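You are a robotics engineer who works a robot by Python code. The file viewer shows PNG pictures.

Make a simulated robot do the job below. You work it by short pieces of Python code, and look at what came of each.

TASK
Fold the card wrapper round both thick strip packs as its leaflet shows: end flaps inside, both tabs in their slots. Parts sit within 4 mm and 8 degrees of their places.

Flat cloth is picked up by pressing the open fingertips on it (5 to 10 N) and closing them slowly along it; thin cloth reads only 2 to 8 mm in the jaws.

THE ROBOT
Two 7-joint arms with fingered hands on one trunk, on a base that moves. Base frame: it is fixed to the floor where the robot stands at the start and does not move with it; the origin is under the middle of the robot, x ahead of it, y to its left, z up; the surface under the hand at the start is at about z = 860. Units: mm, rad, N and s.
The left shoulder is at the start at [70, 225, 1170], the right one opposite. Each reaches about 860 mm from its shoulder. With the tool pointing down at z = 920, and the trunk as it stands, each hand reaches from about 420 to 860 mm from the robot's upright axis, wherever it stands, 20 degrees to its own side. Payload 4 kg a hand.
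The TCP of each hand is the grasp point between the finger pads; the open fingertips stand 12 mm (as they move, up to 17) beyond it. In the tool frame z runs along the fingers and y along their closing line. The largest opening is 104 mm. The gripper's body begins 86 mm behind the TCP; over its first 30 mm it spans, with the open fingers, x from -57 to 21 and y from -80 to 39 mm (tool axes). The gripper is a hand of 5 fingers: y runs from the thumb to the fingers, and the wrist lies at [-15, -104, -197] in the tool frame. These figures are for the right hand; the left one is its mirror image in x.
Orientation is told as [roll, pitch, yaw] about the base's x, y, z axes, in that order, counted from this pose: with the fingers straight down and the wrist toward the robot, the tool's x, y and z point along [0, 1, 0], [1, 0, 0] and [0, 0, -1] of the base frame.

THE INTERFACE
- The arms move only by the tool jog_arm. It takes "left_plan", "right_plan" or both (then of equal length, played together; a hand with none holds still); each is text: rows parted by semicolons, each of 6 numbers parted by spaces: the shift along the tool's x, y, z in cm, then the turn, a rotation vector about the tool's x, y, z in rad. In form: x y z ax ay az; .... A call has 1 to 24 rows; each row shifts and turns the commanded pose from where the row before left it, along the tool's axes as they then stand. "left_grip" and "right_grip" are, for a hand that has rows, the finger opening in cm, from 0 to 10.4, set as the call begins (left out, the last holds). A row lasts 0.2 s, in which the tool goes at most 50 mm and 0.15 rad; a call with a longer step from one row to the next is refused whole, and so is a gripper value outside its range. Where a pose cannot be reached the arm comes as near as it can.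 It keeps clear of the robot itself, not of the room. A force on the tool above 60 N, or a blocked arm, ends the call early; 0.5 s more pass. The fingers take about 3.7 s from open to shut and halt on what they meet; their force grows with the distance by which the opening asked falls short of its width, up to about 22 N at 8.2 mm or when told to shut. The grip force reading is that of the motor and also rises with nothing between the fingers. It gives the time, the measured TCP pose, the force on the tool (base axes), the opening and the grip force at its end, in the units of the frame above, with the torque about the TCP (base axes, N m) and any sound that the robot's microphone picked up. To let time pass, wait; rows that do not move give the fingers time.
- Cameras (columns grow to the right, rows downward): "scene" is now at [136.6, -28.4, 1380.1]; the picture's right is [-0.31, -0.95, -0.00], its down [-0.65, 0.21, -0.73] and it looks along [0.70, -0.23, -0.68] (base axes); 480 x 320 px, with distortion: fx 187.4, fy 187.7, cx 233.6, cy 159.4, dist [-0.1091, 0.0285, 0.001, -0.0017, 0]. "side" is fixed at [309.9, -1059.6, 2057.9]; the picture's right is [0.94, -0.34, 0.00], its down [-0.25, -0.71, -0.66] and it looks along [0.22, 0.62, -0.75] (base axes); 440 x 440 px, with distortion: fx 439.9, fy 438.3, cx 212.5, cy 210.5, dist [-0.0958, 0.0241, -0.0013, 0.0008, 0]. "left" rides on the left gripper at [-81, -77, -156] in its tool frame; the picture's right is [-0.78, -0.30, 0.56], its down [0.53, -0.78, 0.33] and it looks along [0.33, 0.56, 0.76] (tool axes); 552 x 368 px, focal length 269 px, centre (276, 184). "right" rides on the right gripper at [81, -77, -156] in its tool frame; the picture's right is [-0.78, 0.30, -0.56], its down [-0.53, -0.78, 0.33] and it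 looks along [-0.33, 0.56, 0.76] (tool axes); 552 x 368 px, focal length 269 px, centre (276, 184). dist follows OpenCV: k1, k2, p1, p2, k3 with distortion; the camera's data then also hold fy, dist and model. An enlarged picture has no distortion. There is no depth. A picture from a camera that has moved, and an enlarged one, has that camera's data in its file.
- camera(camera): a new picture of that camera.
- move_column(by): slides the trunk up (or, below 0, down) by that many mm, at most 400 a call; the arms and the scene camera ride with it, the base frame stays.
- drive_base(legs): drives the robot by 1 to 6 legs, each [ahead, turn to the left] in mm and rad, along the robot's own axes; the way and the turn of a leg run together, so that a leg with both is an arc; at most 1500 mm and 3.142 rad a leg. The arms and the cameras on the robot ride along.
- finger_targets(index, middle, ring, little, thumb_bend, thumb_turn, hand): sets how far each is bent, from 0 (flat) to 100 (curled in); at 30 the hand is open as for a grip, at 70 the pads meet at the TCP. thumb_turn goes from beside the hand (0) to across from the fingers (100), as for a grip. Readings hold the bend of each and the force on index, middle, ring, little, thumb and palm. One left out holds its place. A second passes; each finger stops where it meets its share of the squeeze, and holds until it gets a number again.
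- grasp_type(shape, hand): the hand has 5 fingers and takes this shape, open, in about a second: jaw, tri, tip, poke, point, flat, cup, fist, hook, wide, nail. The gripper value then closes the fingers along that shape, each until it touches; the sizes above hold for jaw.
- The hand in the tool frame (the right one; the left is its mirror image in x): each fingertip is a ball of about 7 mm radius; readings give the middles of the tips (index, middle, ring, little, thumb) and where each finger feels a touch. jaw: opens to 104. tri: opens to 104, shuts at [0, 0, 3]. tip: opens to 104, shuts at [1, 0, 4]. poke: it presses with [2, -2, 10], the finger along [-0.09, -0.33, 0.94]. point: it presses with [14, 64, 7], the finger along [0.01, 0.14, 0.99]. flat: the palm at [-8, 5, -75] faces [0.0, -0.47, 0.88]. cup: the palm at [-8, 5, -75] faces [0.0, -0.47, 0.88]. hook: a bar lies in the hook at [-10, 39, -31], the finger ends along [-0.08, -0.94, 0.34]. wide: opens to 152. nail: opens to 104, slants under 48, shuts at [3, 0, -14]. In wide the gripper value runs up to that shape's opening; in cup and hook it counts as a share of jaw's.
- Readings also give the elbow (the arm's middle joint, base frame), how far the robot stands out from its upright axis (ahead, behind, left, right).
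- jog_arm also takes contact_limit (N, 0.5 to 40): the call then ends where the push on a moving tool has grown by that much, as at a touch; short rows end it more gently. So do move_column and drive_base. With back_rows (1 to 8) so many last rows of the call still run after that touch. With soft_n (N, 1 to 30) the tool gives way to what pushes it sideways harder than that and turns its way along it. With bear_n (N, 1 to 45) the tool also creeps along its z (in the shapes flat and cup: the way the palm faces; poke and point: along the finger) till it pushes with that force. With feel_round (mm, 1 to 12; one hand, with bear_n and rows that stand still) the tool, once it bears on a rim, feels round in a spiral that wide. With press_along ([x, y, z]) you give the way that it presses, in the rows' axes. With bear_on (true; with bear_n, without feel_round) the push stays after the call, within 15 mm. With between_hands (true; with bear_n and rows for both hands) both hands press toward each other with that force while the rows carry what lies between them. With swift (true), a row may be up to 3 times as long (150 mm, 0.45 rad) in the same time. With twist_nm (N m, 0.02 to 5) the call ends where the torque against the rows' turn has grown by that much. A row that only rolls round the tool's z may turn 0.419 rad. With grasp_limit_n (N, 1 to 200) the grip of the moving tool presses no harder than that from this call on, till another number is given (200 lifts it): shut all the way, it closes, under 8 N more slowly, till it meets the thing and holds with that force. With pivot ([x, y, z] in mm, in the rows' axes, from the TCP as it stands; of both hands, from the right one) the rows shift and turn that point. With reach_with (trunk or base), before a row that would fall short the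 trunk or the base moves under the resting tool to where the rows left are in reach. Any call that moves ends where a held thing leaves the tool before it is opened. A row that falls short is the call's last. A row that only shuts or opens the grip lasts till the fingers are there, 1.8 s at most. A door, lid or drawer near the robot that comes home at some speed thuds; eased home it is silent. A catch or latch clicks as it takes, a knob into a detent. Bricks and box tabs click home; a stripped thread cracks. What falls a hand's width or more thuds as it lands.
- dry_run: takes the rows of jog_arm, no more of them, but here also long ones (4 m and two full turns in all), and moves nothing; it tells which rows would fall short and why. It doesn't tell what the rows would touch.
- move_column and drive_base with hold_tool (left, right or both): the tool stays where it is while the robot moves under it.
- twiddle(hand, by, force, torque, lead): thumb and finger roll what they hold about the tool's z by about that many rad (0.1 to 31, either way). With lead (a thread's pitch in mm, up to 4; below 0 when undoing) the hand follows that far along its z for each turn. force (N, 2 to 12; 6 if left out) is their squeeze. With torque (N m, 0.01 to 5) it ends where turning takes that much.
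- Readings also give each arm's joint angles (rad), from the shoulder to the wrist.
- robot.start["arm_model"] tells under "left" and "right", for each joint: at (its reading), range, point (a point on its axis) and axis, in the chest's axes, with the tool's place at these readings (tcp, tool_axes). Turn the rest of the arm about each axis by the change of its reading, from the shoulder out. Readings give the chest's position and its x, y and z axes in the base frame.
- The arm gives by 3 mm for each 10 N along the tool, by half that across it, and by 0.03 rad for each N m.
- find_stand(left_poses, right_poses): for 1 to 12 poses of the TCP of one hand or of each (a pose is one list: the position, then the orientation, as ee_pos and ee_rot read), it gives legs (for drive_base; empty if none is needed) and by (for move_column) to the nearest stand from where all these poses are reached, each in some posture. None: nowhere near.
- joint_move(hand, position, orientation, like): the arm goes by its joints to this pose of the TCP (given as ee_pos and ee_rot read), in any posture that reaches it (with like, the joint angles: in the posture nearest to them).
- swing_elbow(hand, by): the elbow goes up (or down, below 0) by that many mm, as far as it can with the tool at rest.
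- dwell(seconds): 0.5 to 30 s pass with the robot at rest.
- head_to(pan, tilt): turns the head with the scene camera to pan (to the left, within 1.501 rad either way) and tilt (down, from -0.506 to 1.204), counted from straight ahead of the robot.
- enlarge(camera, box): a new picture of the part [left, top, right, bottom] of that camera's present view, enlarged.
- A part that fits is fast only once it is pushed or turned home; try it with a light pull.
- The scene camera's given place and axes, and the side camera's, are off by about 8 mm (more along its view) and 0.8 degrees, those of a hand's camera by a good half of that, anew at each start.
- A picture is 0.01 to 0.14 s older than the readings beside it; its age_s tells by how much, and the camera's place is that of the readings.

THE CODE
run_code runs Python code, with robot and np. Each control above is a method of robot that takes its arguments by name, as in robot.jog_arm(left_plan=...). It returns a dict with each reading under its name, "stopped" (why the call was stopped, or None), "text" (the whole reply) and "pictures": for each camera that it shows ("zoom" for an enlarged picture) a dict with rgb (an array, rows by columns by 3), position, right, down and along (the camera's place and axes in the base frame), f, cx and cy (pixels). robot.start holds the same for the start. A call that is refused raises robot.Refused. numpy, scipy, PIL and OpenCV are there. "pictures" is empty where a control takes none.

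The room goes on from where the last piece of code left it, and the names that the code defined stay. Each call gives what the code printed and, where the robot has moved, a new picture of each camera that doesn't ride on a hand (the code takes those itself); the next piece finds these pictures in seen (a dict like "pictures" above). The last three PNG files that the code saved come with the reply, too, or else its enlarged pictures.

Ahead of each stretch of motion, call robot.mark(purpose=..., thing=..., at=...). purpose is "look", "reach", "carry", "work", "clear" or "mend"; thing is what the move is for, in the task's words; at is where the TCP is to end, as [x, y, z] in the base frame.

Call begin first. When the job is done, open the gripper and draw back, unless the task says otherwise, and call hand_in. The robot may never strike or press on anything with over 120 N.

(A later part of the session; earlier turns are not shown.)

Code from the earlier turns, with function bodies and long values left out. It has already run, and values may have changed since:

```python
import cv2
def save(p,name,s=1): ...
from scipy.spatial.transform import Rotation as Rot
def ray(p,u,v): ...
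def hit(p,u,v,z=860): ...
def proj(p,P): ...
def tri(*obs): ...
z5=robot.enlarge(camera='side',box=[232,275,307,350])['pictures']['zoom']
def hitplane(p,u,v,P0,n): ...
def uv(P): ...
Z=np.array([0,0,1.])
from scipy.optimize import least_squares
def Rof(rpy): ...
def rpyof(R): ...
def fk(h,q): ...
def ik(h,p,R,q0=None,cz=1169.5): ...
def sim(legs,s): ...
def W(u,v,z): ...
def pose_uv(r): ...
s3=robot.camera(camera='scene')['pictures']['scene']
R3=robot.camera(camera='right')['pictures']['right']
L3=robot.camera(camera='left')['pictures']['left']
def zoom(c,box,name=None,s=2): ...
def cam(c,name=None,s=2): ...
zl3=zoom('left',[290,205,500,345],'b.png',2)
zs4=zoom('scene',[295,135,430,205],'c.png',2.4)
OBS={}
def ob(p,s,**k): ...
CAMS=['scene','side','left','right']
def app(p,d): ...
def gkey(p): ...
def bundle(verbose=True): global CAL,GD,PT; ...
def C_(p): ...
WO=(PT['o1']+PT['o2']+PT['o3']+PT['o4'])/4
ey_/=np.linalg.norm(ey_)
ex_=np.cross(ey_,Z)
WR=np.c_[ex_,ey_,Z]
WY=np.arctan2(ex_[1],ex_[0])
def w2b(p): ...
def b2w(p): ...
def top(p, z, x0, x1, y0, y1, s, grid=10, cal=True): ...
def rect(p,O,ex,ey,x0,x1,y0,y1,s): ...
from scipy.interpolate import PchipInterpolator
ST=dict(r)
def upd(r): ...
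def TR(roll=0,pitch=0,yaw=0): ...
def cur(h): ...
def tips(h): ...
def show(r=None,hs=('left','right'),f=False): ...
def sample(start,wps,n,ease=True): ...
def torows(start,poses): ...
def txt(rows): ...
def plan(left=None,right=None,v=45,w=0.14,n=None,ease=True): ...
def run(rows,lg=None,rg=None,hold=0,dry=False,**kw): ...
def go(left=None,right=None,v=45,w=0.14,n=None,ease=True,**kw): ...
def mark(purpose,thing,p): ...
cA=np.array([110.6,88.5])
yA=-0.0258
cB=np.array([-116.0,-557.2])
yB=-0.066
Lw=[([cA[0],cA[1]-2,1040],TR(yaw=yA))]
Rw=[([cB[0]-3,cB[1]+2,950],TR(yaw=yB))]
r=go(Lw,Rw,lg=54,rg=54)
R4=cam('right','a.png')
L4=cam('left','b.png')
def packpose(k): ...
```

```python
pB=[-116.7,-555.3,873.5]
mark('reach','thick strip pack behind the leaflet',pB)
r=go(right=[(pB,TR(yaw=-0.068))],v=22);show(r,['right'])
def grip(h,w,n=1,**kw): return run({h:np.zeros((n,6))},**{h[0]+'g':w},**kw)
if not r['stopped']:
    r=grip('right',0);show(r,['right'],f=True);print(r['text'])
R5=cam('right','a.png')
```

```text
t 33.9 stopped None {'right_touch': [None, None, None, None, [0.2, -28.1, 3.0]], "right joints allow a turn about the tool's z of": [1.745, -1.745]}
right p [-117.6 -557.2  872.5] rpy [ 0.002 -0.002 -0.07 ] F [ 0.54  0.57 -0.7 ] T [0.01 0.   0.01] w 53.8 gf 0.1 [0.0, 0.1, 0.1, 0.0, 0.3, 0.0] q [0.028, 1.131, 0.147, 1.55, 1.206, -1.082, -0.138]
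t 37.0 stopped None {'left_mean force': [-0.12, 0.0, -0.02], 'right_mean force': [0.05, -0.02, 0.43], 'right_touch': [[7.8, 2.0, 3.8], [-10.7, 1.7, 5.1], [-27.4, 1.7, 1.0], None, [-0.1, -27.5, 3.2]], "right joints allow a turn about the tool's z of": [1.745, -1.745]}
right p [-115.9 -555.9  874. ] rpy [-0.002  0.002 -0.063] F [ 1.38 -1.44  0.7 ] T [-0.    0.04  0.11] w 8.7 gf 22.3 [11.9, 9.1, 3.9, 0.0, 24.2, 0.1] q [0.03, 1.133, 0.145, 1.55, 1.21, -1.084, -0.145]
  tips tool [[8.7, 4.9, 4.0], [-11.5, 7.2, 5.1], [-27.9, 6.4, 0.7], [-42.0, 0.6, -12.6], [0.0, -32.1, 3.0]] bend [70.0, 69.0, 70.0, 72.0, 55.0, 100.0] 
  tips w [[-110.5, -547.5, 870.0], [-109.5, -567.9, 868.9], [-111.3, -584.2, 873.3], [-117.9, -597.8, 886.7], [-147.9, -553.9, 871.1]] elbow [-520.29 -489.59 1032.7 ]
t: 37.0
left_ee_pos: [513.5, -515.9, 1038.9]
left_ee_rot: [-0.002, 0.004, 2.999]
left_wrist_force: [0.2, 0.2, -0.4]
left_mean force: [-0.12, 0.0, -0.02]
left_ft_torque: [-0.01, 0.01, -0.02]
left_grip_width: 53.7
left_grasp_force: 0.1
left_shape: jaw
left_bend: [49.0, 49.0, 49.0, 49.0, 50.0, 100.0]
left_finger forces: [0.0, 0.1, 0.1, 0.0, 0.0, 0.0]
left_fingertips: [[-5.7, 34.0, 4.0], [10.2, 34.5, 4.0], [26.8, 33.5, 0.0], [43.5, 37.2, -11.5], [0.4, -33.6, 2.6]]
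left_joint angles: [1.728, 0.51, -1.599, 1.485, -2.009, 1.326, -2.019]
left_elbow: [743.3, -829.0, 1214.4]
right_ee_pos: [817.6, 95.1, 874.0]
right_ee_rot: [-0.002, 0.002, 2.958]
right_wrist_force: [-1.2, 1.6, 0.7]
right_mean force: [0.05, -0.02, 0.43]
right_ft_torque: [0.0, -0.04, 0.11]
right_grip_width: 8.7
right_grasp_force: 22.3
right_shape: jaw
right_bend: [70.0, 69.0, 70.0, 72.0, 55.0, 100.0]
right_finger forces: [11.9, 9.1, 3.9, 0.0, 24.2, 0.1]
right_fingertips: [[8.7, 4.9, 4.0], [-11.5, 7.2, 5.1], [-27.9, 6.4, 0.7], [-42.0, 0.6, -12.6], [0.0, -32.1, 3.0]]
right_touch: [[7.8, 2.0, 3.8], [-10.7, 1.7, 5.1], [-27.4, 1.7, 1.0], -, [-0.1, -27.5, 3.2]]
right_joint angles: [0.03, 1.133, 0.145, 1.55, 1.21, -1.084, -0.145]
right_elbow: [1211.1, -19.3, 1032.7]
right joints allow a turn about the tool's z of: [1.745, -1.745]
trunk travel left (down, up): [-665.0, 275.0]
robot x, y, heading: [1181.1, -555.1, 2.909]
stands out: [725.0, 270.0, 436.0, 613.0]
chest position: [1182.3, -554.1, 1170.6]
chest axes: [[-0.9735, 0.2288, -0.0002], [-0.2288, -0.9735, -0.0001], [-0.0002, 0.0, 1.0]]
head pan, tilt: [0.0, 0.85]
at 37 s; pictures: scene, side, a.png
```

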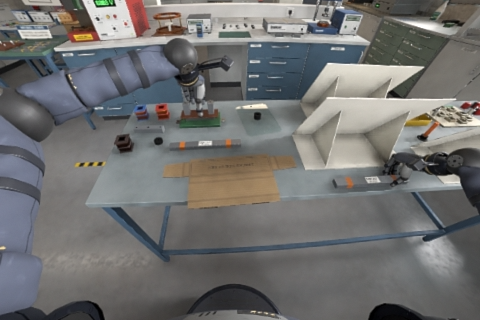

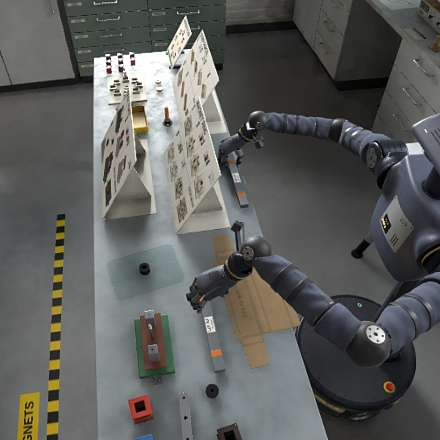

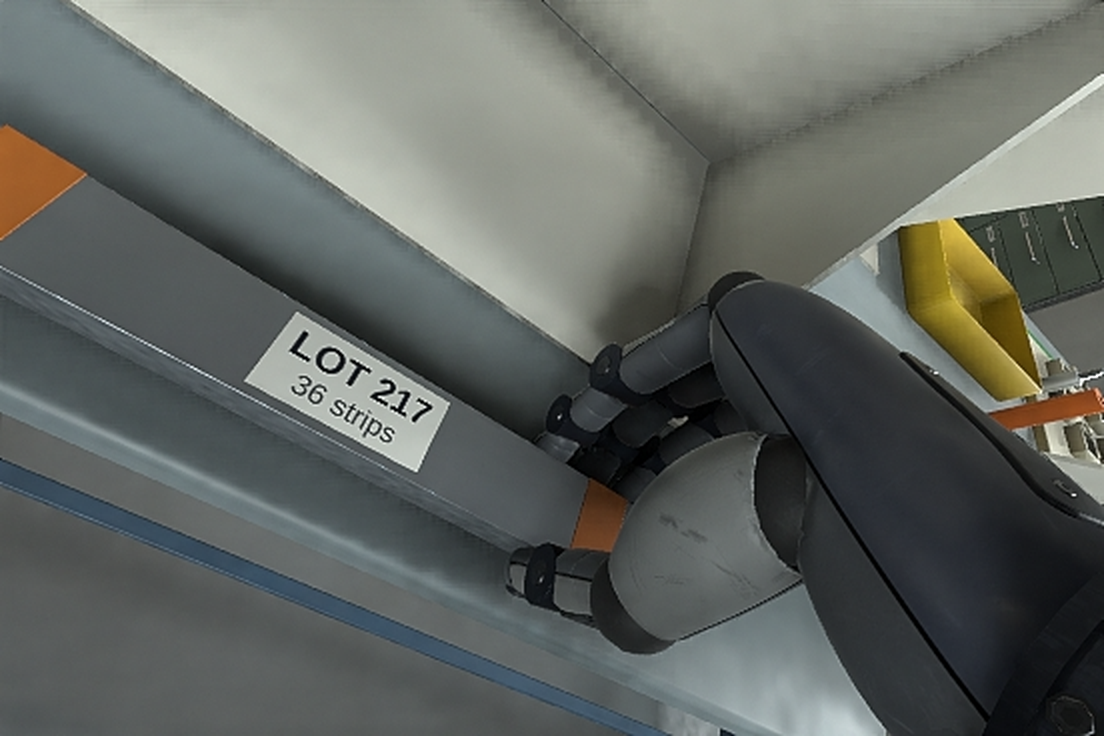

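```python
def hw(p,u,v,z,s=2): return b2w(hit(C_(p),(u+.5)/s,(v+.5)/s,z))
lab=np.array([hw(R5,u,v,879) for u,v in [(297,311),(244,380),(450,402),(417,472)]]);print(lab,lab.mean(0))
e=np.array([hw(R5,u,v,878.5) for u,v in [(8,125),(87,174),(589,479),(0,267),(470,520)]]);print(e)
print(-np.arctan2(*(e[0]-e[2])[:2]),-np.arctan2(*(e[3]-e[4])[:2]))
p=zoom('side',[200,140,275,215],'a.png')
p2=zoom('scene',[155,125,305,225]);save(top(p2,863,-170,150,-280,260,2.4),'b.png')
save(top(p,878.5,-200,-40,-700,-300,3),'c.png')
```

```text
[[-110.05 -458.57  879.  ]
 [-134.35 -457.13  879.  ]
 [-112.75 -509.19  879.  ]
 [-137.14 -508.06  879.  ]] [-123.57 -483.24  879.  ]
[[-102.64 -384.03  878.5 ]
 [-103.92 -401.72  878.5 ]
 [-113.65 -566.05  878.5 ]
 [-134.57 -403.99  878.5 ]
 [-143.34 -528.58  878.5 ]]
-0.06041368405485732 -0.07027791356823739
at 37 s; pictures: a.png, b.png, c.png
```

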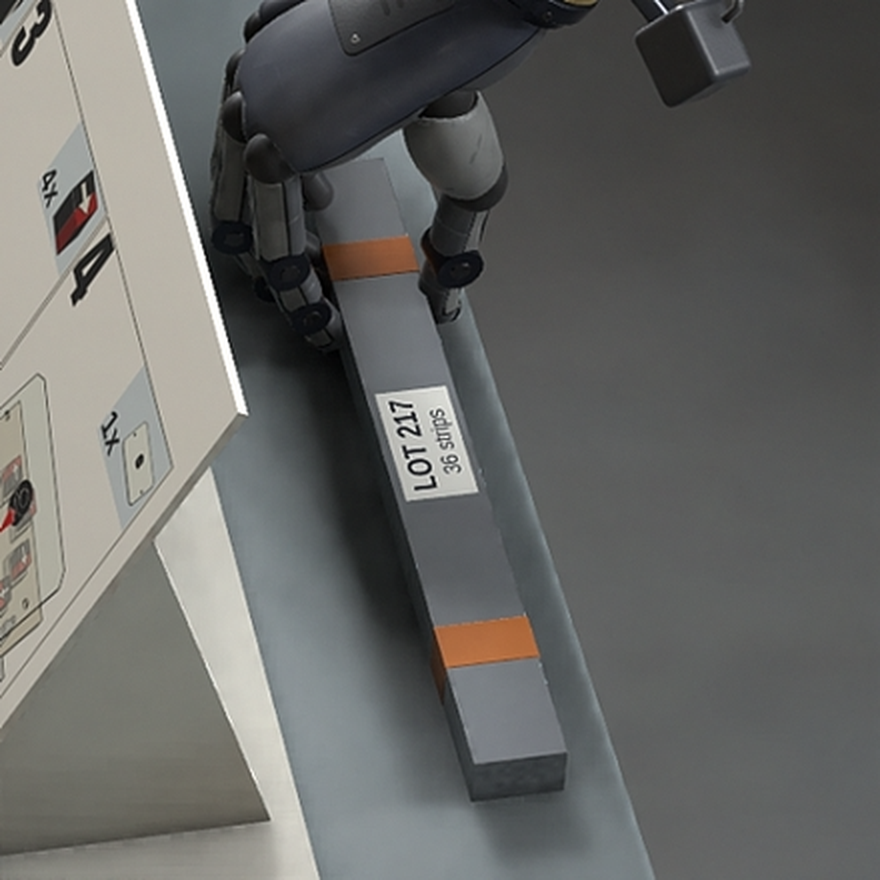

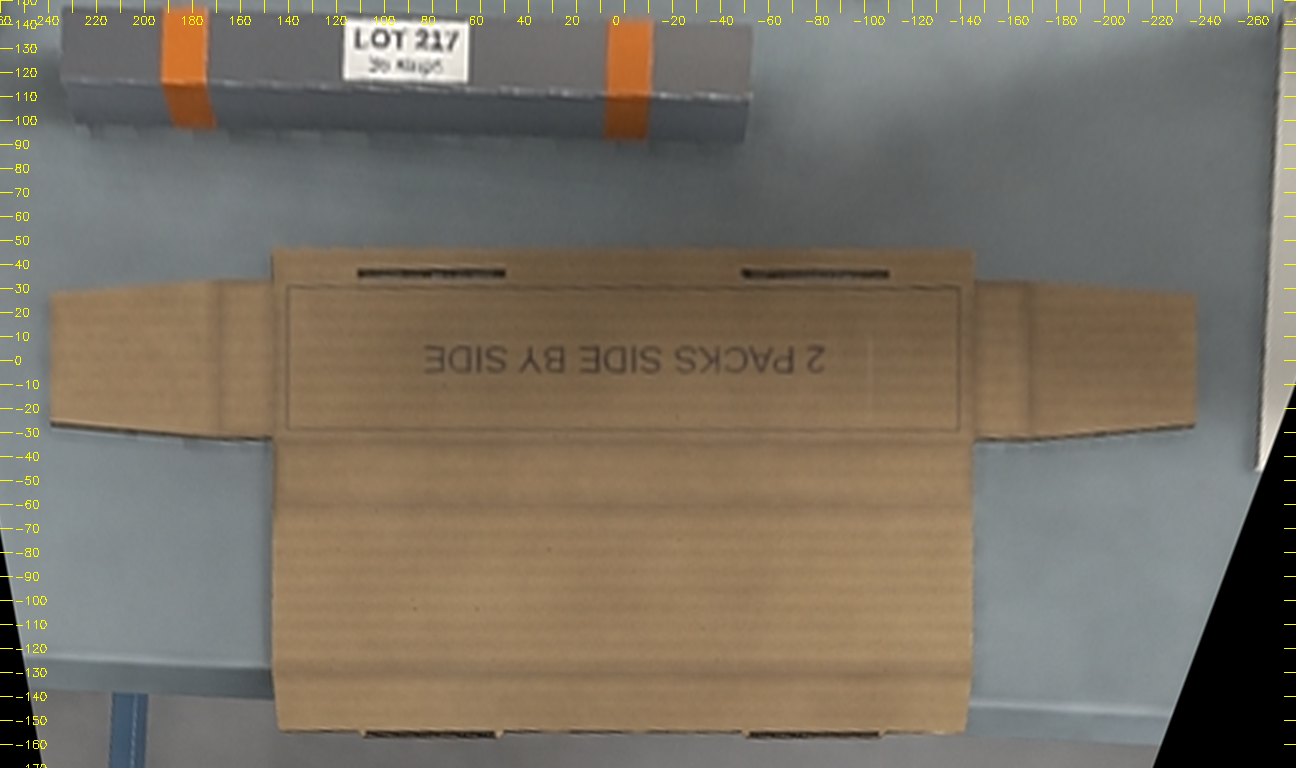

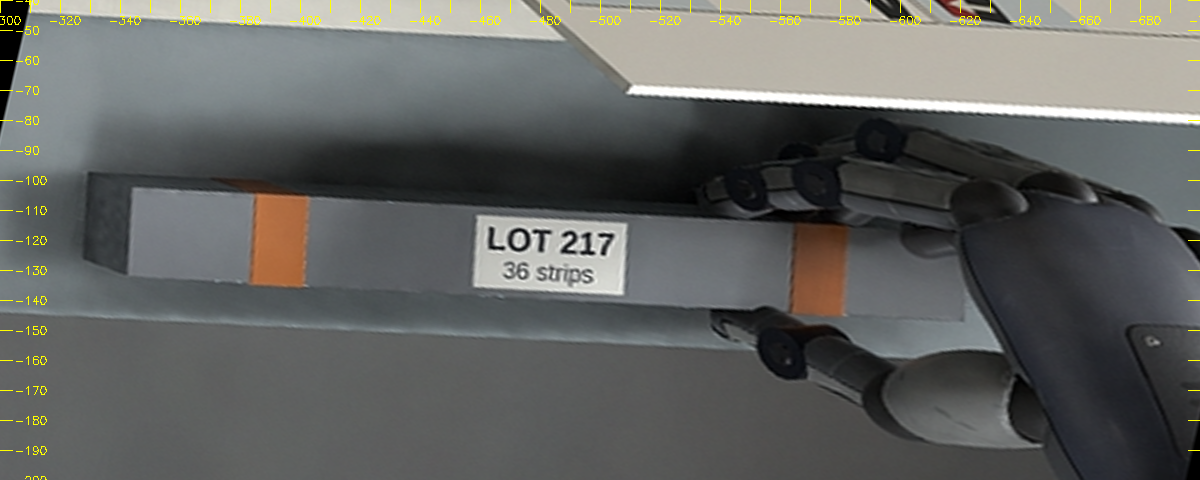

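```python
def label(p,z):
    im=p['rgb'].astype(int);g=im.min(2)
    return g
pB=[-124.2,-480.3,873.7]
mark('mend','thick strip pack that shifted: grip at its middle',pB)
r=grip('right',58);show(r,['right'],f=True)
r=go(right=[([-125,-530,875],TR(yaw=-0.06)),(pB,TR(yaw=-0.059))],v=25);show(r,['right'],f=True)
R6=cam('right','a.png');save(top(R6,879,-170,-70,-560,-380,5),'b.png')
```

```text
t 38.5 stopped None {'left_mean force': [0.07, -0.07, 0.1], 'right_mean force': [-0.48, 0.18, 0.45], "right joints allow a turn about the tool's z of": [1.745, -1.745]}
right p [-116.3 -557.   872.2] rpy [-0.001  0.003 -0.065] F [ 0.33 -0.26 -0.6 ] T [0.01 0.   0.03] w 58.9 gf 0.1 [0.0, 0.1, 0.1, 0.0, 0.0, 0.0] q [0.028, 1.131, 0.147, 1.55, 1.208, -1.084, -0.141]
  tips tool [[6.2, 36.1, 4.0], [-11.8, 36.8, 3.5], [-28.1, 36.2, 0.8], [-41.5, 38.4, -12.2], [0.3, -36.7, 3.7]] bend [48.0, 47.0, 48.0, 48.0, 47.0, 100.0] 
  tips w [[-79.9, -553.1, 868.1], [-80.3, -571.1, 868.6], [-82.0, -587.4, 871.3], [-80.6, -600.9, 884.3], [-152.9, -554.3, 868.6]] elbow [-520.03 -487.55 1033.3 ]
t 39.7 stopped None {"right joints allow a turn about the tool's z of": [2.793, -2.967]}
right p [-125.9 -480.6  874.5] rpy [-0.003 -0.001 -0.057] F [-0.41  0.86  0.8 ] T [-0.04 -0.    0.01] w 59.1 gf 0.0 [0.1, 0.0, 0.1, 0.1, 0.0, 0.0] q [-0.099, 1.105, 0.188, 1.833, 1.065, -1.112, 0.11]
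  tips tool [[6.2, 36.1, 4.0], [-11.8, 36.8, 3.5], [-28.2, 36.9, 1.7], [-41.5, 38.4, -12.2], [0.3, -36.7, 3.7]] bend [48.0, 47.0, 48.0, 48.0, 47.0, 100.0] 
  tips w [[-89.5, -476.5, 870.5], [-89.9, -494.5, 871.1], [-90.7, -510.8, 872.9], [-90.0, -524.2, 886.9], [-162.5, -478.2, 870.8]] elbow [-536.07 -484.85 1023.8 ]
at 40 s; pictures: scene, side, a.png, b.png
```

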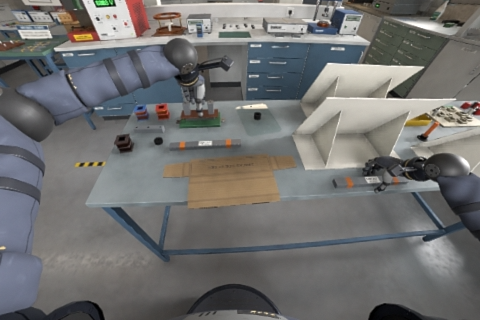

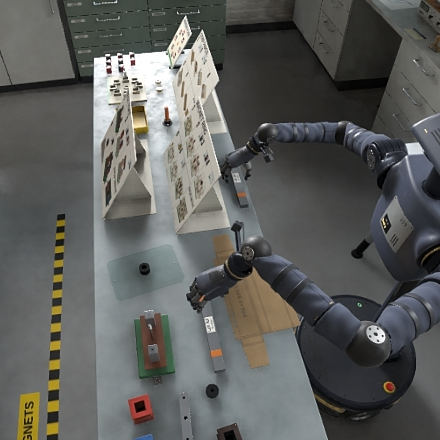

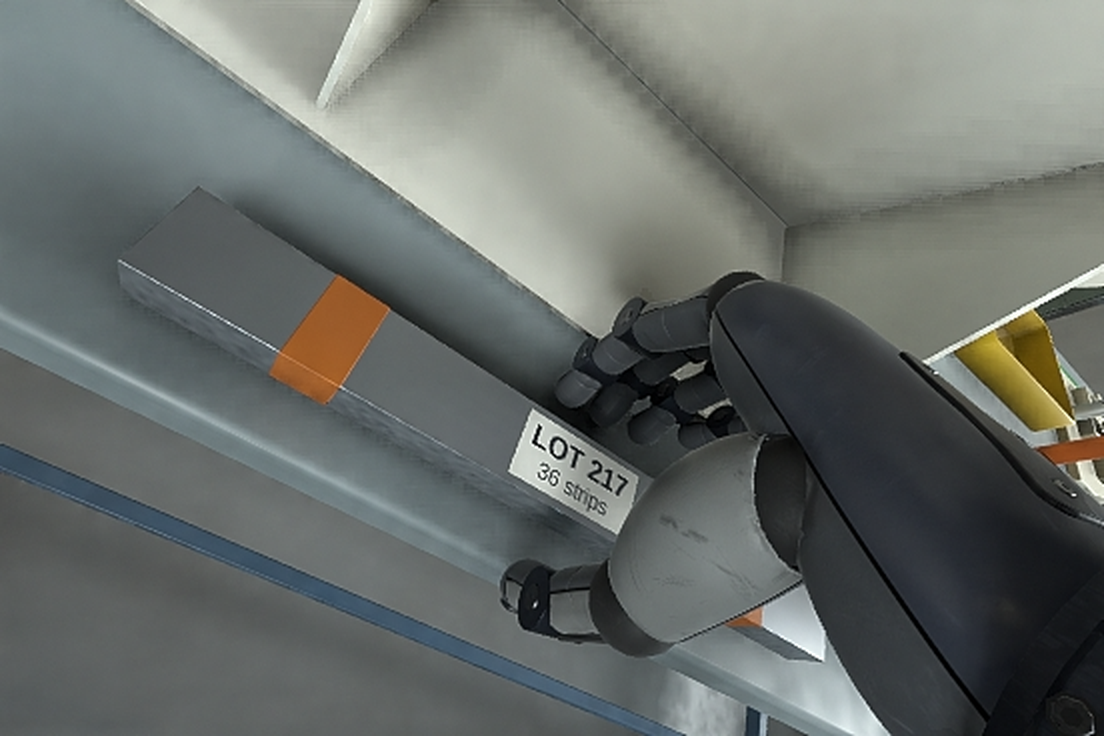

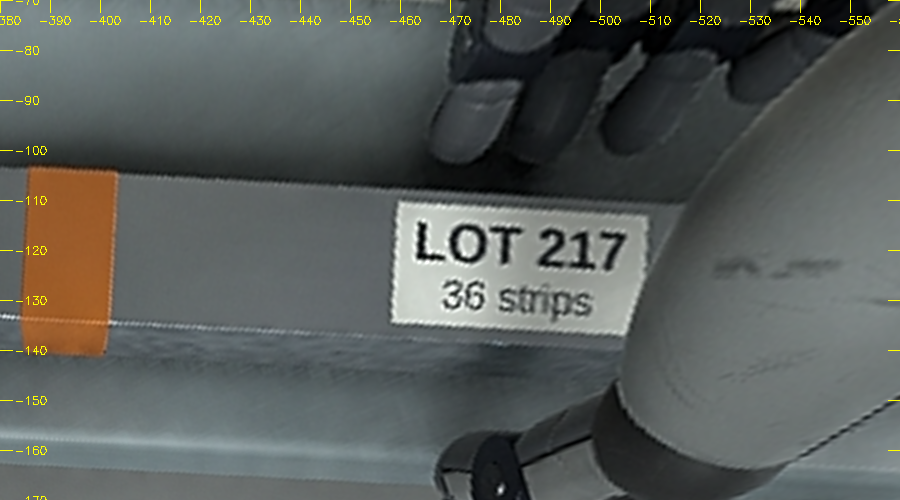

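```python
mark('reach','thick strip pack',pB)
r=grip('right',0);show(r,['right'],f=True)
tB=[-14.5,2.5,895]
mark('carry','first thick strip pack onto the wrapper',[-14.5,2.5,876])
p0,R0_=cur('right')
r=go(right=[(p0+[1,4,24],TR(yaw=-0.057))],v=9);show(r,['right'])
R7=cam('right','a.png')
t=r.get('right_touch');ok=(not r['stopped']) and t and sum(x is not None for x in t)>=3 and t[4] is not None and np.linalg.norm(r['right_ft_torque'])<0.12
print('ok',ok)
def orange(p):
    im=p['rgb'].astype(float);m=((im[...,0]>1.55*im[...,1])&(im[...,1]>1.6*im[...,2])&(im[...,0]>90)).astype(np.uint8)
    n,l,s,c=cv2.connectedComponentsWithStats(m);i=1+np.argmax(s[1:,4]);return c[i]
print(orange(R6),orange(R7))
if ok and np.linalg.norm(orange(R6)-orange(R7))<10:
    r=go(right=[([-118,-400,920],TR(yaw=-0.05)),([-88,-220,925],TR(yaw=-0.03)),(tB,TR())],v=38);show(r,f=True)
    R8=cam('right','a.png');save(top(R8,863,-70,60,-40,180,5),'b.png');zd=zoom('side',[200,230,310,370],'c.png')
```

```text
t 41.8 stopped None {'left_mean force': [-0.09, -0.01, 0.15], 'right_mean force': [-1.23, 0.28, 0.03], 'right_touch': [[6.2, 14.7, 4.6], [-13.0, 14.6, 4.3], [-27.0, 14.5, -0.1], None, [-0.1, -15.2, 2.8]], "right joints allow a turn about the tool's z of": [2.793, -2.967]}
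right p [-125.3 -480.9  874.4] rpy [-0.001 -0.003 -0.055] F [2.62 0.82 0.6 ] T [ 0.05 -0.05  0.02] w 21.7 gf 21.8 [12.9, 6.9, 2.9, 0.0, 19.9, 0.0] q [-0.099, 1.105, 0.188, 1.829, 1.07, -1.108, 0.105]
  tips tool [[6.2, 18.7, 5.2], [-12.0, 19.5, 4.5], [-27.2, 20.2, -0.5], [-41.6, 14.8, -12.5], [0.5, -18.8, 3.6]] bend [60.0, 60.0, 60.0, 66.0, 61.0, 100.0] 
  tips w [[-106.2, -475.7, 869.2], [-106.5, -494.0, 870.0], [-106.6, -509.2, 875.0], [-112.8, -523.2, 887.0], [-144.0, -479.4, 870.7]] elbow [-538.21 -483.   1025.9 ]
t 43.7 stopped None {'right_touch': [[6.7, 15.0, 3.6], [-12.5, 13.9, 3.1], [-27.7, 14.8, -0.2], None, [0.5, -15.0, 2.5]], "right joints allow a turn about the tool's z of": [2.618, -2.967]}
right p [-125.1 -474.7  898.1] rpy [-0.001  0.001 -0.058] F [  0.03   0.61 -10.9 ] T [0.03 0.   0.04] w 21.0 gf 21.9 [11.9, 5.5, 2.1, 0.0, 19.5, 0.0] q [-0.079, 1.136, 0.209, 1.868, 1.093, -1.162, 0.143]
ok True
[164.41 169.84] [165.48 167.29]
t 48.2 stopped None {'right_touch': [[5.4, 15.1, 3.5], [-11.1, 14.6, 4.6], [-28.2, 13.9, -0.3], None, [0.1, -14.6, 2.7]], "right joints allow a turn about the tool's z of": [0.524, -2.967]}
left p [ 113.2   87.3 1037.3] rpy [-0.002  0.006 -0.022] F [-0.62 -0.68 -1.  ] T [-0.02  0.02  0.  ] w 53.7 gf 0.1 [0.0, 0.0, 0.0, 0.0, 0.1, 0.1] q [1.728, 0.51, -1.599, 1.485, -2.009, 1.325, -2.019]
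  tips tool [[-5.7, 34.0, 4.0], [10.2, 34.5, 4.0], [26.8, 33.5, 0.0], [43.5, 37.2, -11.5], [0.4, -33.6, 2.6]] bend [49.0, 49.0, 49.0, 49.0, 50.0, 100.0] 
  tips w [[147.1, 80.8, 1033.1], [147.9, 96.7, 1033.1], [147.3, 113.3, 1037.0], [151.5, 129.9, 1048.5], [79.6, 88.4, 1034.9]] elbow [-152.81  371.36 1217.4 ]
right p [-11.4   2.3 896. ] rpy [ 0.003  0.003 -0.   ] F [  0.14  -0.29 -10.  ] T [ 0.09 -0.02  0.01] w 21.2 gf 22.6 [11.3, 5.9, 2.8, 0.1, 19.8, 0.0] q [0.887, 0.192, -1.004, 1.77, 0.347, -1.677, 0.955]
  tips tool [[4.5, 19.0, 3.6], [-11.6, 19.0, 2.9], [-28.3, 19.5, -0.7], [-41.6, 14.8, -12.5], [0.0, -20.0, 2.5]] bend [61.0, 61.0, 61.0, 66.0, 59.0, 100.0] 
  tips w [[7.6, 6.8, 892.4], [7.6, -9.3, 893.0], [8.1, -26.0, 896.6], [3.5, -39.4, 908.3], [-31.4, 2.3, 893.6]] elbow [-256.86 -259.09  969.6 ]
at 48 s; pictures: scene, side, a.png, b.png, c.png
```

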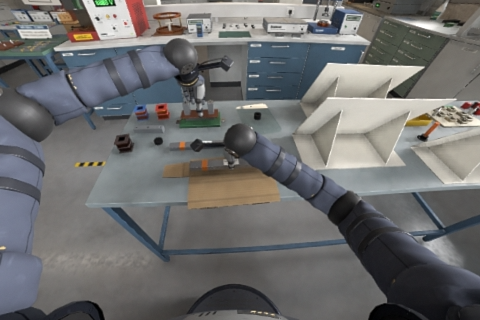

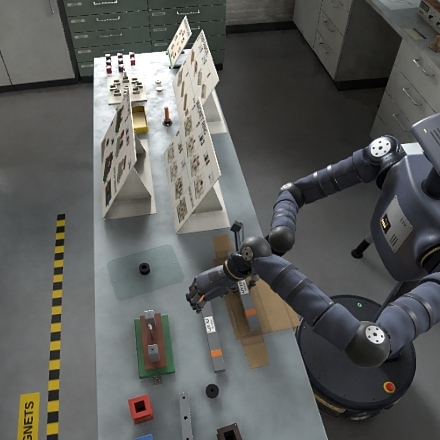

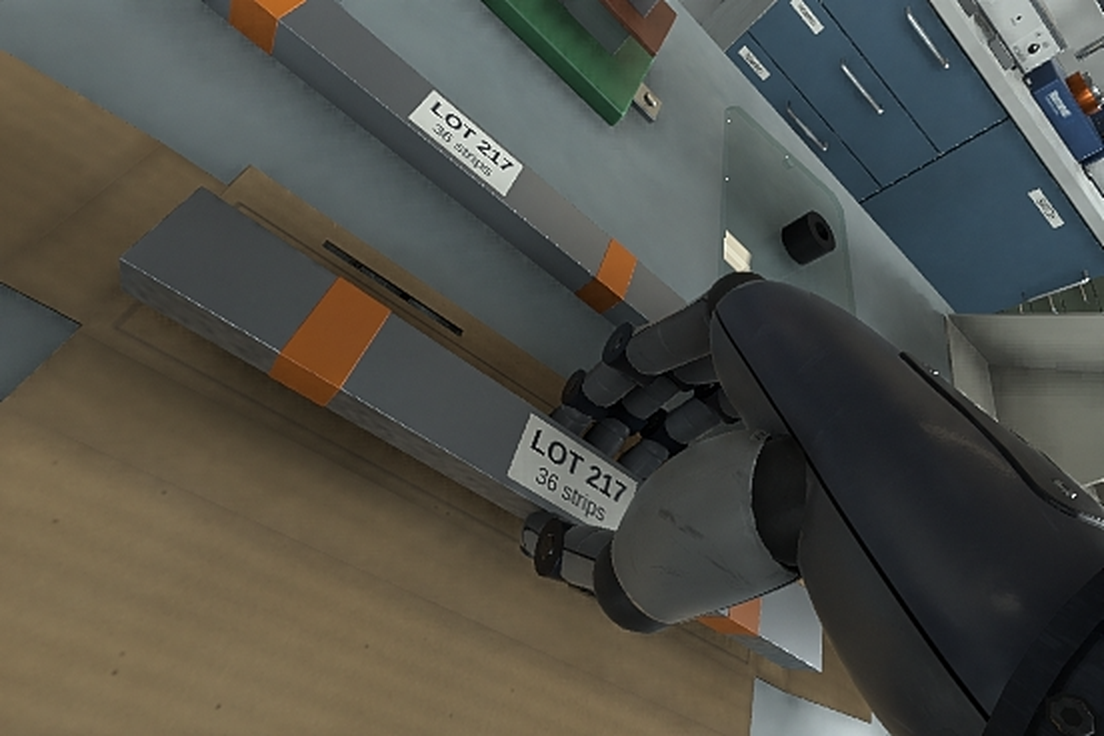

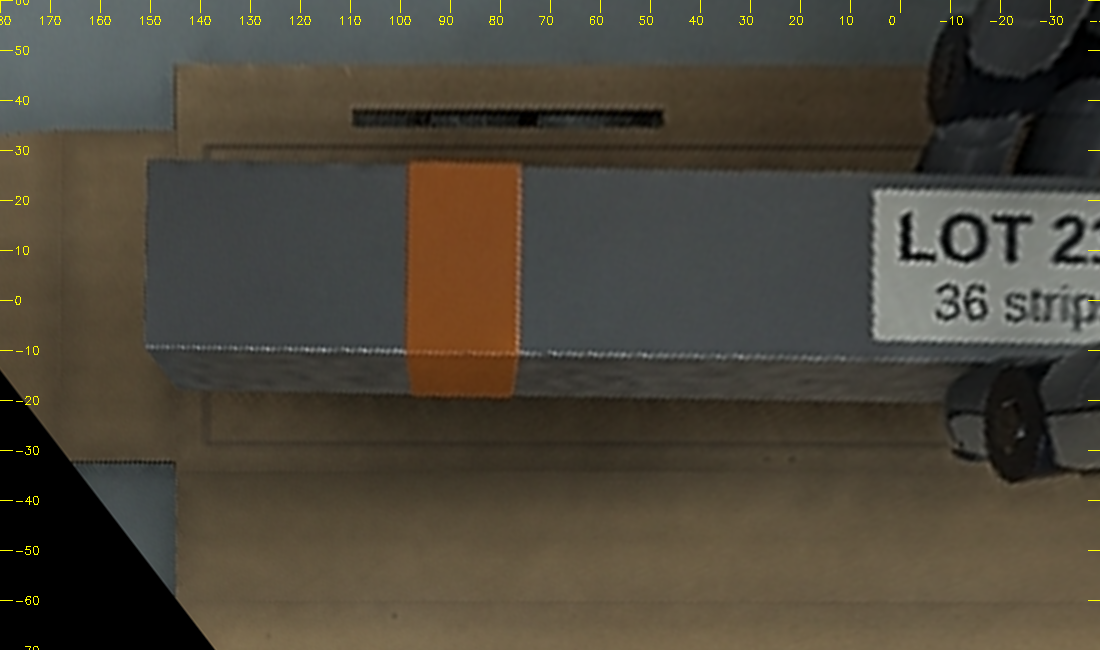

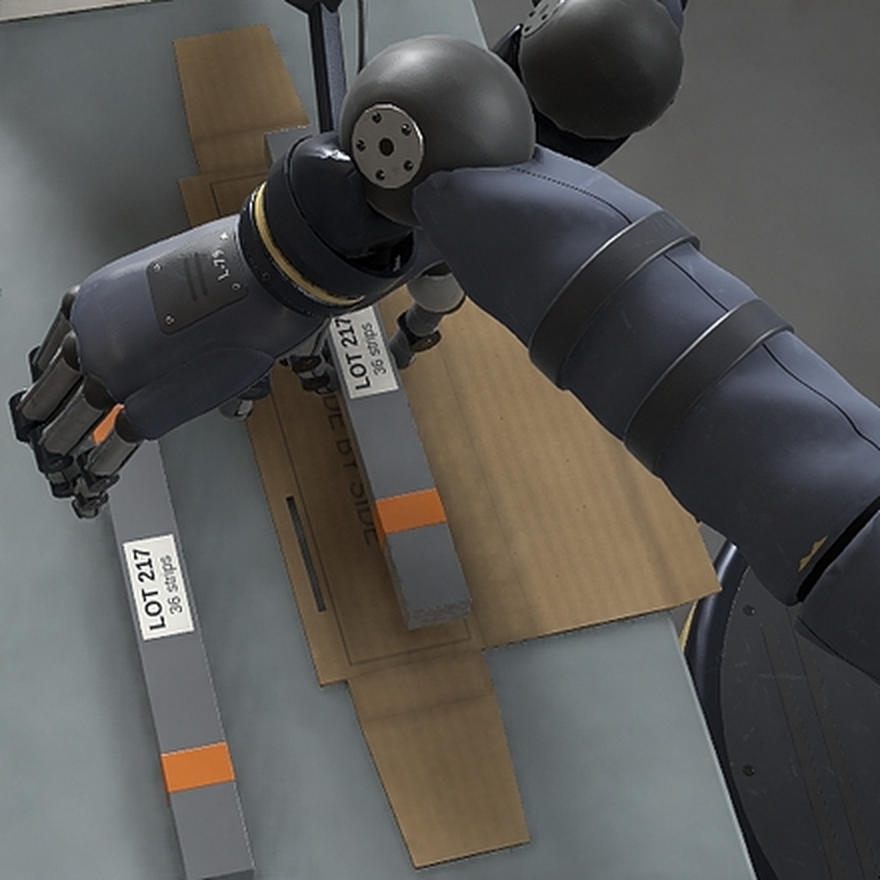

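```python
ob(R8,2,bnr=(249,165),o3=(236,204),o4=(115,327),ir=(81,325),il=(757,678),aRf=(433,90),aRn=(408,118),aLf=(523,165),aLn=(504,195))
bundle(False)
print([(n,b2w(PT[n])) for n in ('o1','o2','o3','o4')],GD[gkey(R8)])
def fitpack(obs,x0):
    # obs: (picture, scale, model point [X,Y,z] from the middle of the pack's top, (u,v))
    Rs=[(ray(C_(p),(q[0]+.5)/s,(q[1]+.5)/s),np.array(m,float)) for p,s,m,q in obs]
    def f(x):
        M=Rot.from_euler('xyz',x[3:]).as_matrix()
        return np.r_[np.concatenate([np.cross(w2b(x[:3]+M@m)-o,d) for (o,d),m in Rs]),x[4]*30]
    s=least_squares(f,np.r_[x0,0,0,0]);print('pack',s.x[:3],np.array2string(s.x[3:],precision=4),'res',np.linalg.norm(s.fun[:-1].reshape(-1,3),axis=1).round(1));return s.x
x=fitpack([(R8,2,(15,140,0),(202,187)),(R8,2,(-15,140,0),(120,260)),(R8,2,(-15,140,-18),(123,287)),(R8,2,(12,25,0.3),(531,414)),(R8,2,(-12,25,.3),(507,476)),(R8,2,(-15,-140,-18),(821,670)),
 (zd,2,(15,140,0),(405,612)),(zd,2,(-15,140,0),(470,598)),(zd,2,(12,25,.3),(350,399)),(zd,2,(-12,25,.3),(398,389)),(zd,2,(15,-140,0),(266,132))],[-12,0,900])
print(packpose('A'))
```

```text
rms 0.5257236895027471
scene [ -3.17  -2.8  -11.54] [ 0.31 -0.33 -0.45]
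side [ 6.01 -0.59 -4.  ] [-0.18  0.62  0.17]
left [-0.19 -2.46  1.6 ] [ 0.57 -0.19 -0.21]
right [-2.4  -4.58  3.12] [-0.08 -0.4   0.18]
[('o1', array([  29.84, -139.59,  864.3 ])), ('o2', array([ -29.12, -139.52,  864.64])), ('o3', array([ 30.11, 139.38, 865.  ])), ('o4', array([-28.15, 139.02, 864.32]))] [-0.27 -0.04  0.21  0.   -0.    0.  ]
pack [-11.59  -1.35 906.18] [-0.0323  0.0541 -0.0132] res [0.9 1.2 2.  2.2 2.  5.1 2.4 2.  1.3 1.6 5.5]
(array([111.24,  87.94, 880.18]), np.float64(-0.02780038870715876), np.float64(278.3837798472403))
at 48 s; pictures: none, as the robot has not moved
```

```python
import inspect
def bundle(verbose=False):
    global CAL,GD,PT
    names=[n for n in OBS if len(OBS[n])>1];G=sorted({gkey(o[0]) for n in names for o in OBS[n] if o[0]['cam']!='side'})
    X0=np.array([tri(*OBS[n])[0] for n in names]);rows=[]
    for i,n in enumerate(names):
        for p,u,v in OBS[n]:
            M=np.c_[p['right'],p['down'],p['along']];o,d=ray(p,u,v);dc=np.linalg.solve(M,d)
            rows.append((i,CAMS.index(p['cam']),G.index(gkey(p)) if p['cam']!='side' else len(G),o,M,dc))
    I,Ci,Gi,O,M,D=[np.array([a[k] for a in rows]) for k in range(6)]
    sc=np.array([[5,5,9,.009,.009,.009]]*2+[[3,3,5,.005,.005,.005]]*2);sg=np.array([.7,.7,.7,.0015,.0015,.0015])
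    flat=[names.index(n) for n in ('bnl','bnr','il','ir','o1','o2','o3','o4')]
    def un(x): return x[:24].reshape(4,6)*sc,x[24:24+6*len(G)].reshape(-1,6)*sg,X0+x[24+6*len(G):].reshape(-1,3)
    def res(x):
        c,g,X=un(x);d=c[Ci]+np.r_[g,np.zeros((1,6))][Gi]
        Pc=np.einsum('nji,nj->ni',M,X[I]-O)-d[:,:3];Pc=Rot.from_rotvec(-d[:,3:]).apply(Pc)
        return np.cross(Pc,D)
    f=lambda x:np.r_[res(x).ravel()/0.4,x[:24+6*len(G)],(un(x)[2][flat,2]-861.5)/1.0]
    s=least_squares(f,np.zeros(24+6*len(G)+X0.size),loss='soft_l1',f_scale=2)
    c,g,X=un(s.x);CAL=dict(zip(CAMS,c));GD=dict(zip(G,g));PT=dict(zip(names,X));e=np.linalg.norm(res(s.x),axis=1)
    print('rms',np.sqrt((e**2).mean()))
    for k in CAL: print(k,CAL[k][:3],np.degrees(CAL[k][3:]))
    if verbose:
        for k in GD: print(k[0],GD[k][:3],np.degrees(GD[k][3:]))
        for i,n in enumerate(names): print(n,b2w(X[i]),e[I==i].round(1))
bundle(True);print(packpose('A'),packpose('B'))
ze=zoom('right',[345,285,465,365],'a.png');zf=zoom('side',[205,235,275,305],'b.png');zg=zoom('side',[220,280,290,350],'c.png')
```

```text
rms 0.5272904858776847
scene [-3.19 -0.98 -9.84] [ 0.3  -0.33 -0.44]
side [ 6.9   0.83 -2.71] [-0.2   0.59  0.2 ]
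left [ 0.98 -1.69  3.8 ] [ 0.55 -0.15 -0.2 ]
right [-3.88 -3.66  5.14] [-0.09 -0.4   0.17]
left [-0.11 -0.73  0.02] [ 0.07 -0.01 -0.06]
left [ 0.34  0.45 -0.43] [-0.06  0.02 -0.02]
left [-0.17  0.13  0.49] [ 0.03 -0.03  0.06]
right [-0.15  0.07  0.44] [-0.07 -0.    0.  ]
right [-0.41 -0.05  0.25] [ 0.   -0.04  0.04]
right [ 0.22  0.1  -0.34] [ 0.01  0.03 -0.  ]
right [ 0.14 -0.29 -0.26] [ 0.04 -0.02 -0.02]
scene [-0.29  0.23 -0.88] [-0.02 -0.03 -0.01]
scene [ 0.23 -0.25  0.8 ] [ 0.02  0.02 -0.  ]
bnl [  45.85 -146.43  861.44] [0.2 0.6 0.3 0.1 1.  0.2]
bnr [ 46.26 145.28 861.53] [0.8 0.2 0.6 0.8 0.3 0.4]
fl1 [  27.   -238.49  861.6 ] [0.2 0.2 0.1 0.4 0.5 0.3 0.4]
fl2 [ -26.54 -238.21  861.38] [0.1 0.1 0.2 0.4 0.1 0.3 0.3]
cl [-154.33 -142.53  861.04] [0.5 0.1 0.2 0.1 0.7]
cr [-153.31  142.84  861.29] [0.2 0.5 0.5 0.3]
il [ -33.1  -146.49  861.41] [0.8 0.5 0.4 0.4 0.2 0.2 0.2 0.2]
ir [-32.26 145.82 861.28] [0.8 0.2 0.4 0.4 0.2]
fr1 [ 27.86 237.79 861.68] [0.6 0.9 0.3 0.5]
o1 [  29.8  -139.55  861.45] [0.5 0.4 0.2 0.4 0.3 0.2]
o2 [ -29.18 -139.47  861.76] [0.3 0.4 0.2 0.3 0.6 0.3]
o3 [ 30.07 139.54 862.06] [0.5 0.6 0.3 0.8 0.9 0.8]
o4 [-28.21 139.18 861.46] [1.2 0.7 0.2 0.2 0.1]
Alf [121.9  -51.55 877.09] [0.5 0.2 0.2 0.6 0.2 0.4]
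Aln [ 92.84 -50.75 877.59] [0.4 0.5 0.6 0.4 0.4 0.2 0.7]
Alfb [122.41 -51.12 861.08] [0.1 0.1]
aLf [122.66  62.89 877.92] [0.9 2.2 0.3 0.1 0.3 0.2]
aLn [ 98.2   63.84 878.12] [0.5 0.6 0.1 1.  0.3 0.4]
aRn [ 99.6  113.56 878.22] [0.4 1.3 0.4 0.2 0.3 0.5]
aRf [123.67 112.89 878.03] [0.3 0.1 0.1 0.5 0.5 0.3]
fr2 [-25.77 238.21 860.96] [0.1 0.1 0.2]
Arf [129.79 227.15 877.21] [0.4 0.3 0.6]
lb1 [ -44.13 -264.16  861.91] [0.5 0.2 0.4 0.3 1.1 0.5]
Arn [100.43 227.39 877.36] [0.3 0.3]
Brf [ -92.24 -418.43  876.7 ] [0.5 0.4 0.1 0.1]
Brn [-121.53 -416.34  876.29] [0.1 0.1 0.1 0.1]
Blf [-111.   -696.45  876.84] [0.3 0.6 0.5]
Bln [-140.56 -693.89  876.98] [0.1 0.4 0.4]
bRf [-102.65 -532.81  877.  ] [0.1 0.4 0.3 0.3]
bRn [-126.58 -530.58  877.43] [0.3 0.1 0.2 0.5]
bLf [-106.36 -581.56  878.22] [0.6 0.4 0.3 0.1]
bLn [-130.12 -580.12  878.01] [0.2 0.3 0.2 0.2]
Brnb [-121.58 -416.37  859.28] [0.7 0.5 0.6]
lb2 [ -66.8  -680.93  863.15] [0. 0.]
st0 [ -50.83 -599.99  862.96] [0.6 3.1 0.5]
st1 [  -0.03 -597.52 1066.77] [0.1 0.1]
(array([111.24,  88.06, 877.31]), np.float64(-0.027801075323978807), np.float64(278.5259014872458)) (array([-116.33, -556.28,  876.7 ]), np.float64(-0.06792288400172503), np.float64(278.43337713938297))
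at 48 s; pictures: a.png, b.png, c.png
```

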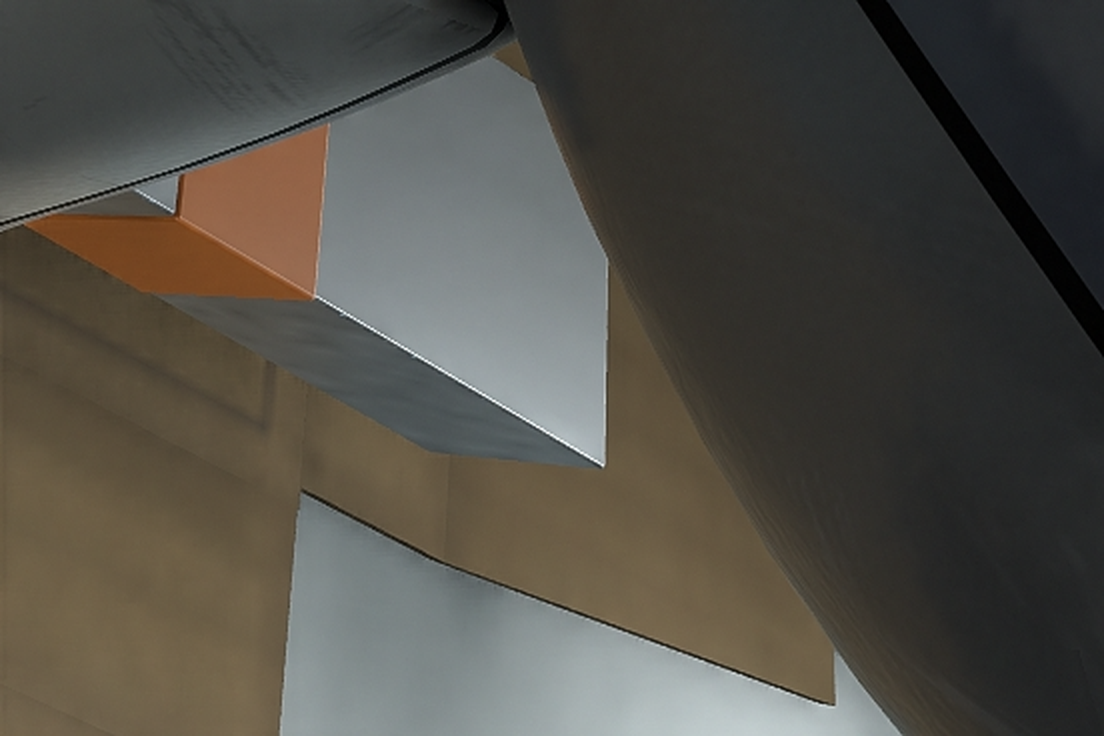

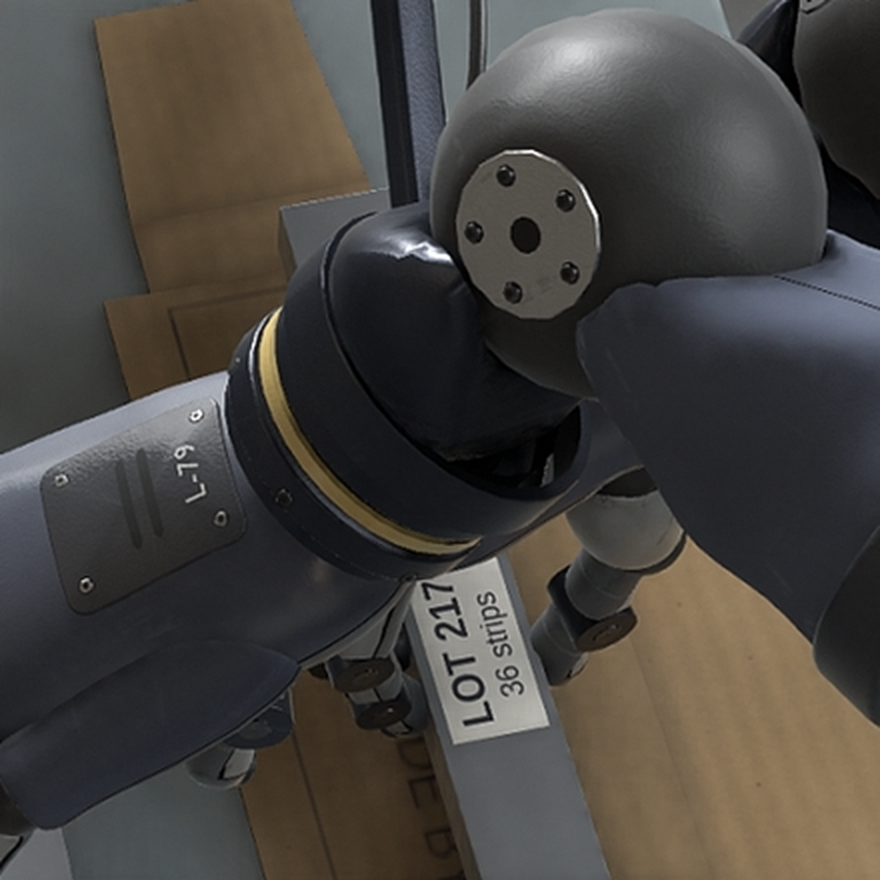

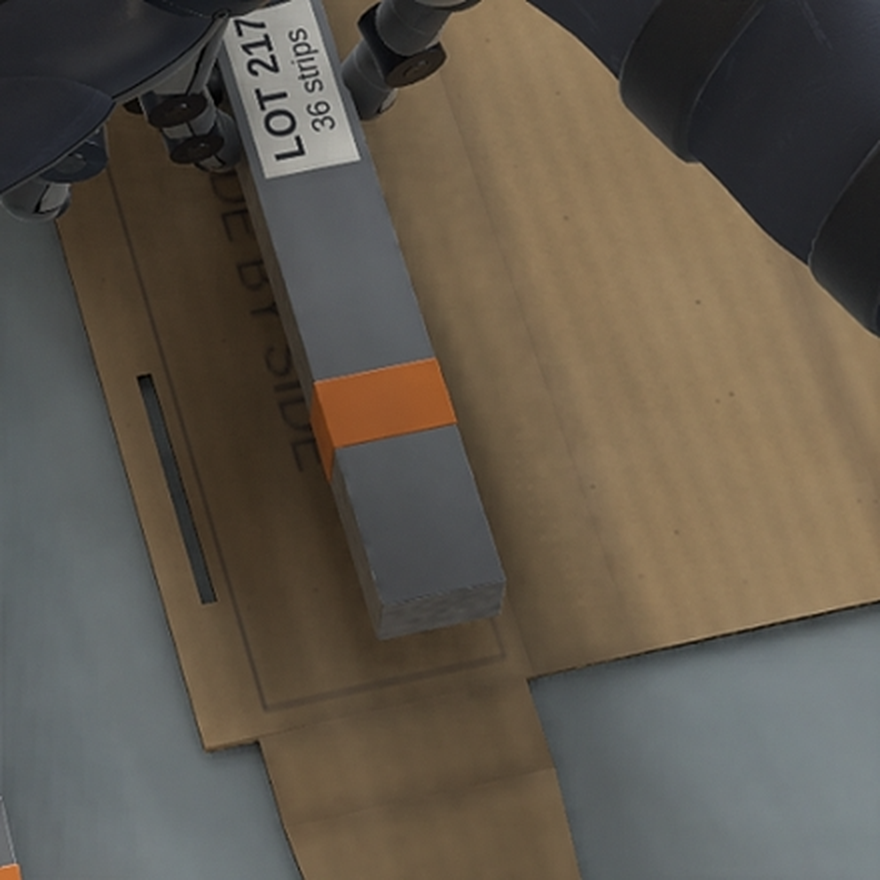

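```python
ob(ze,2,il=(302,490),o2=(264,431),fl2=(834,705))
bundle()
def setframe():
    global WO,WR,WY,ex_,ey_
    WO=(PT['o1']+PT['o2']+PT['o3']+PT['o4'])/4;WO[2]=0
    ey_=(PT['o3']+PT['o4']+PT['fr1']+PT['fr2']-PT['o1']-PT['o2']-PT['fl1']-PT['fl2']);ey_[2]=0;ey_/=np.linalg.norm(ey_)
    ex_=np.cross(ey_,Z);WR=np.c_[ex_,ey_,Z];WY=np.arctan2(ex_[1],ex_[0]);print(WO,WY)
setframe()
a,b=14.75,139.3
x=fitpack([(R8,2,(a,b,0),(202,187)),(R8,2,(-a,b,0),(120,260)),(R8,2,(-a,b,-18),(123,287)),(R8,2,(12,25,0.3),(531,414)),(R8,2,(-12,25,.3),(507,476)),(ze,2,(-a,-b,0),(605,466)),(ze,2,(-a,-b,-18),(436,452)),
 (zg,2,(a,b,0),(383,605)),(zg,2,(-a,b,0),(504,577)),(zg,2,(12,25,.3),(266,179)),(zg,2,(-12,25,.3),(360,160)),(zf,2,(a,-b,0),(280,207)),(zg,2,(a,b,-18),(379,640))],[-12,0,900])
show(None,['right']);print(packpose('A'))
```

```text
rms 0.5258091513226784
scene [-3.34 -0.99 -9.93] [ 0.3  -0.32 -0.44]
side [ 7.11  0.8  -3.01] [-0.2   0.58  0.21]
left [ 0.91 -1.74  3.76] [ 0.55 -0.15 -0.19]
right [-3.87 -3.81  4.92] [-0.12 -0.39  0.17]
[ 635.15 -442.78    0.  ] 3.019208522979178
pack [-13.08  -1.59 899.26] [ 0.0111  0.0068 -0.0104] res [0.4 0.5 1.2 0.4 0.4 0.4 0.5 0.5 0.2 0.4 0.3 0.2 0.6]
right p [-12.    2.3 896. ] rpy [0.003 0.003 0.002] F [  0.14  -0.29 -10.  ] T [ 0.09 -0.02  0.01] w 21.2 gf 22.6 [11.3, 5.9, 2.8, 0.1, 19.8, 0.0] q [0.887, 0.192, -1.004, 1.77, 0.347, -1.677, 0.955]
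(array([110.48,  88.35, 877.33]), np.float64(-0.025900097786888857), np.float64(278.58722628922754))
at 48 s; pictures: none, as the robot has not moved
```

```python
p0,R0_=cur('right');Rn=Rot.from_euler('xyz',[-0.009,0,0.0104]).as_matrix()@R0_
r=go(right=[(p0+[-1.8,1.6,-13],Rn),(p0+[-1.8,1.6,-22.5],Rn)],v=4.5,contact_limit=8);show(r,['right'])
R9=cam('right','a.png');save(top(R9,861.5,-60,60,-170,170,4),'b.png')
zg=zoom('side',[220,280,290,350],'c.png')
```

```text
t 49.9 stopped None {'right_touch': [[5.3, 13.7, 4.6], [-11.5, 13.6, 3.8], [-29.3, 14.4, 0.2], None, [-0.9, -15.5, 3.4]], "right joints allow a turn about the tool's z of": [0.698, -2.967]}
right p [-15.1   4.1 876.4] rpy [-0.009  0.004  0.008] F [-0.51  0.04 -5.5 ] T [-0.03 -0.04  0.03] w 21.4 gf 21.8 [11.6, 6.3, 2.4, 0.0, 21.0, 0.0] q [0.857, 0.192, -1.028, 1.749, 0.318, -1.637, 0.955]
at 50 s; pictures: scene, side, a.png, b.png, c.png
```

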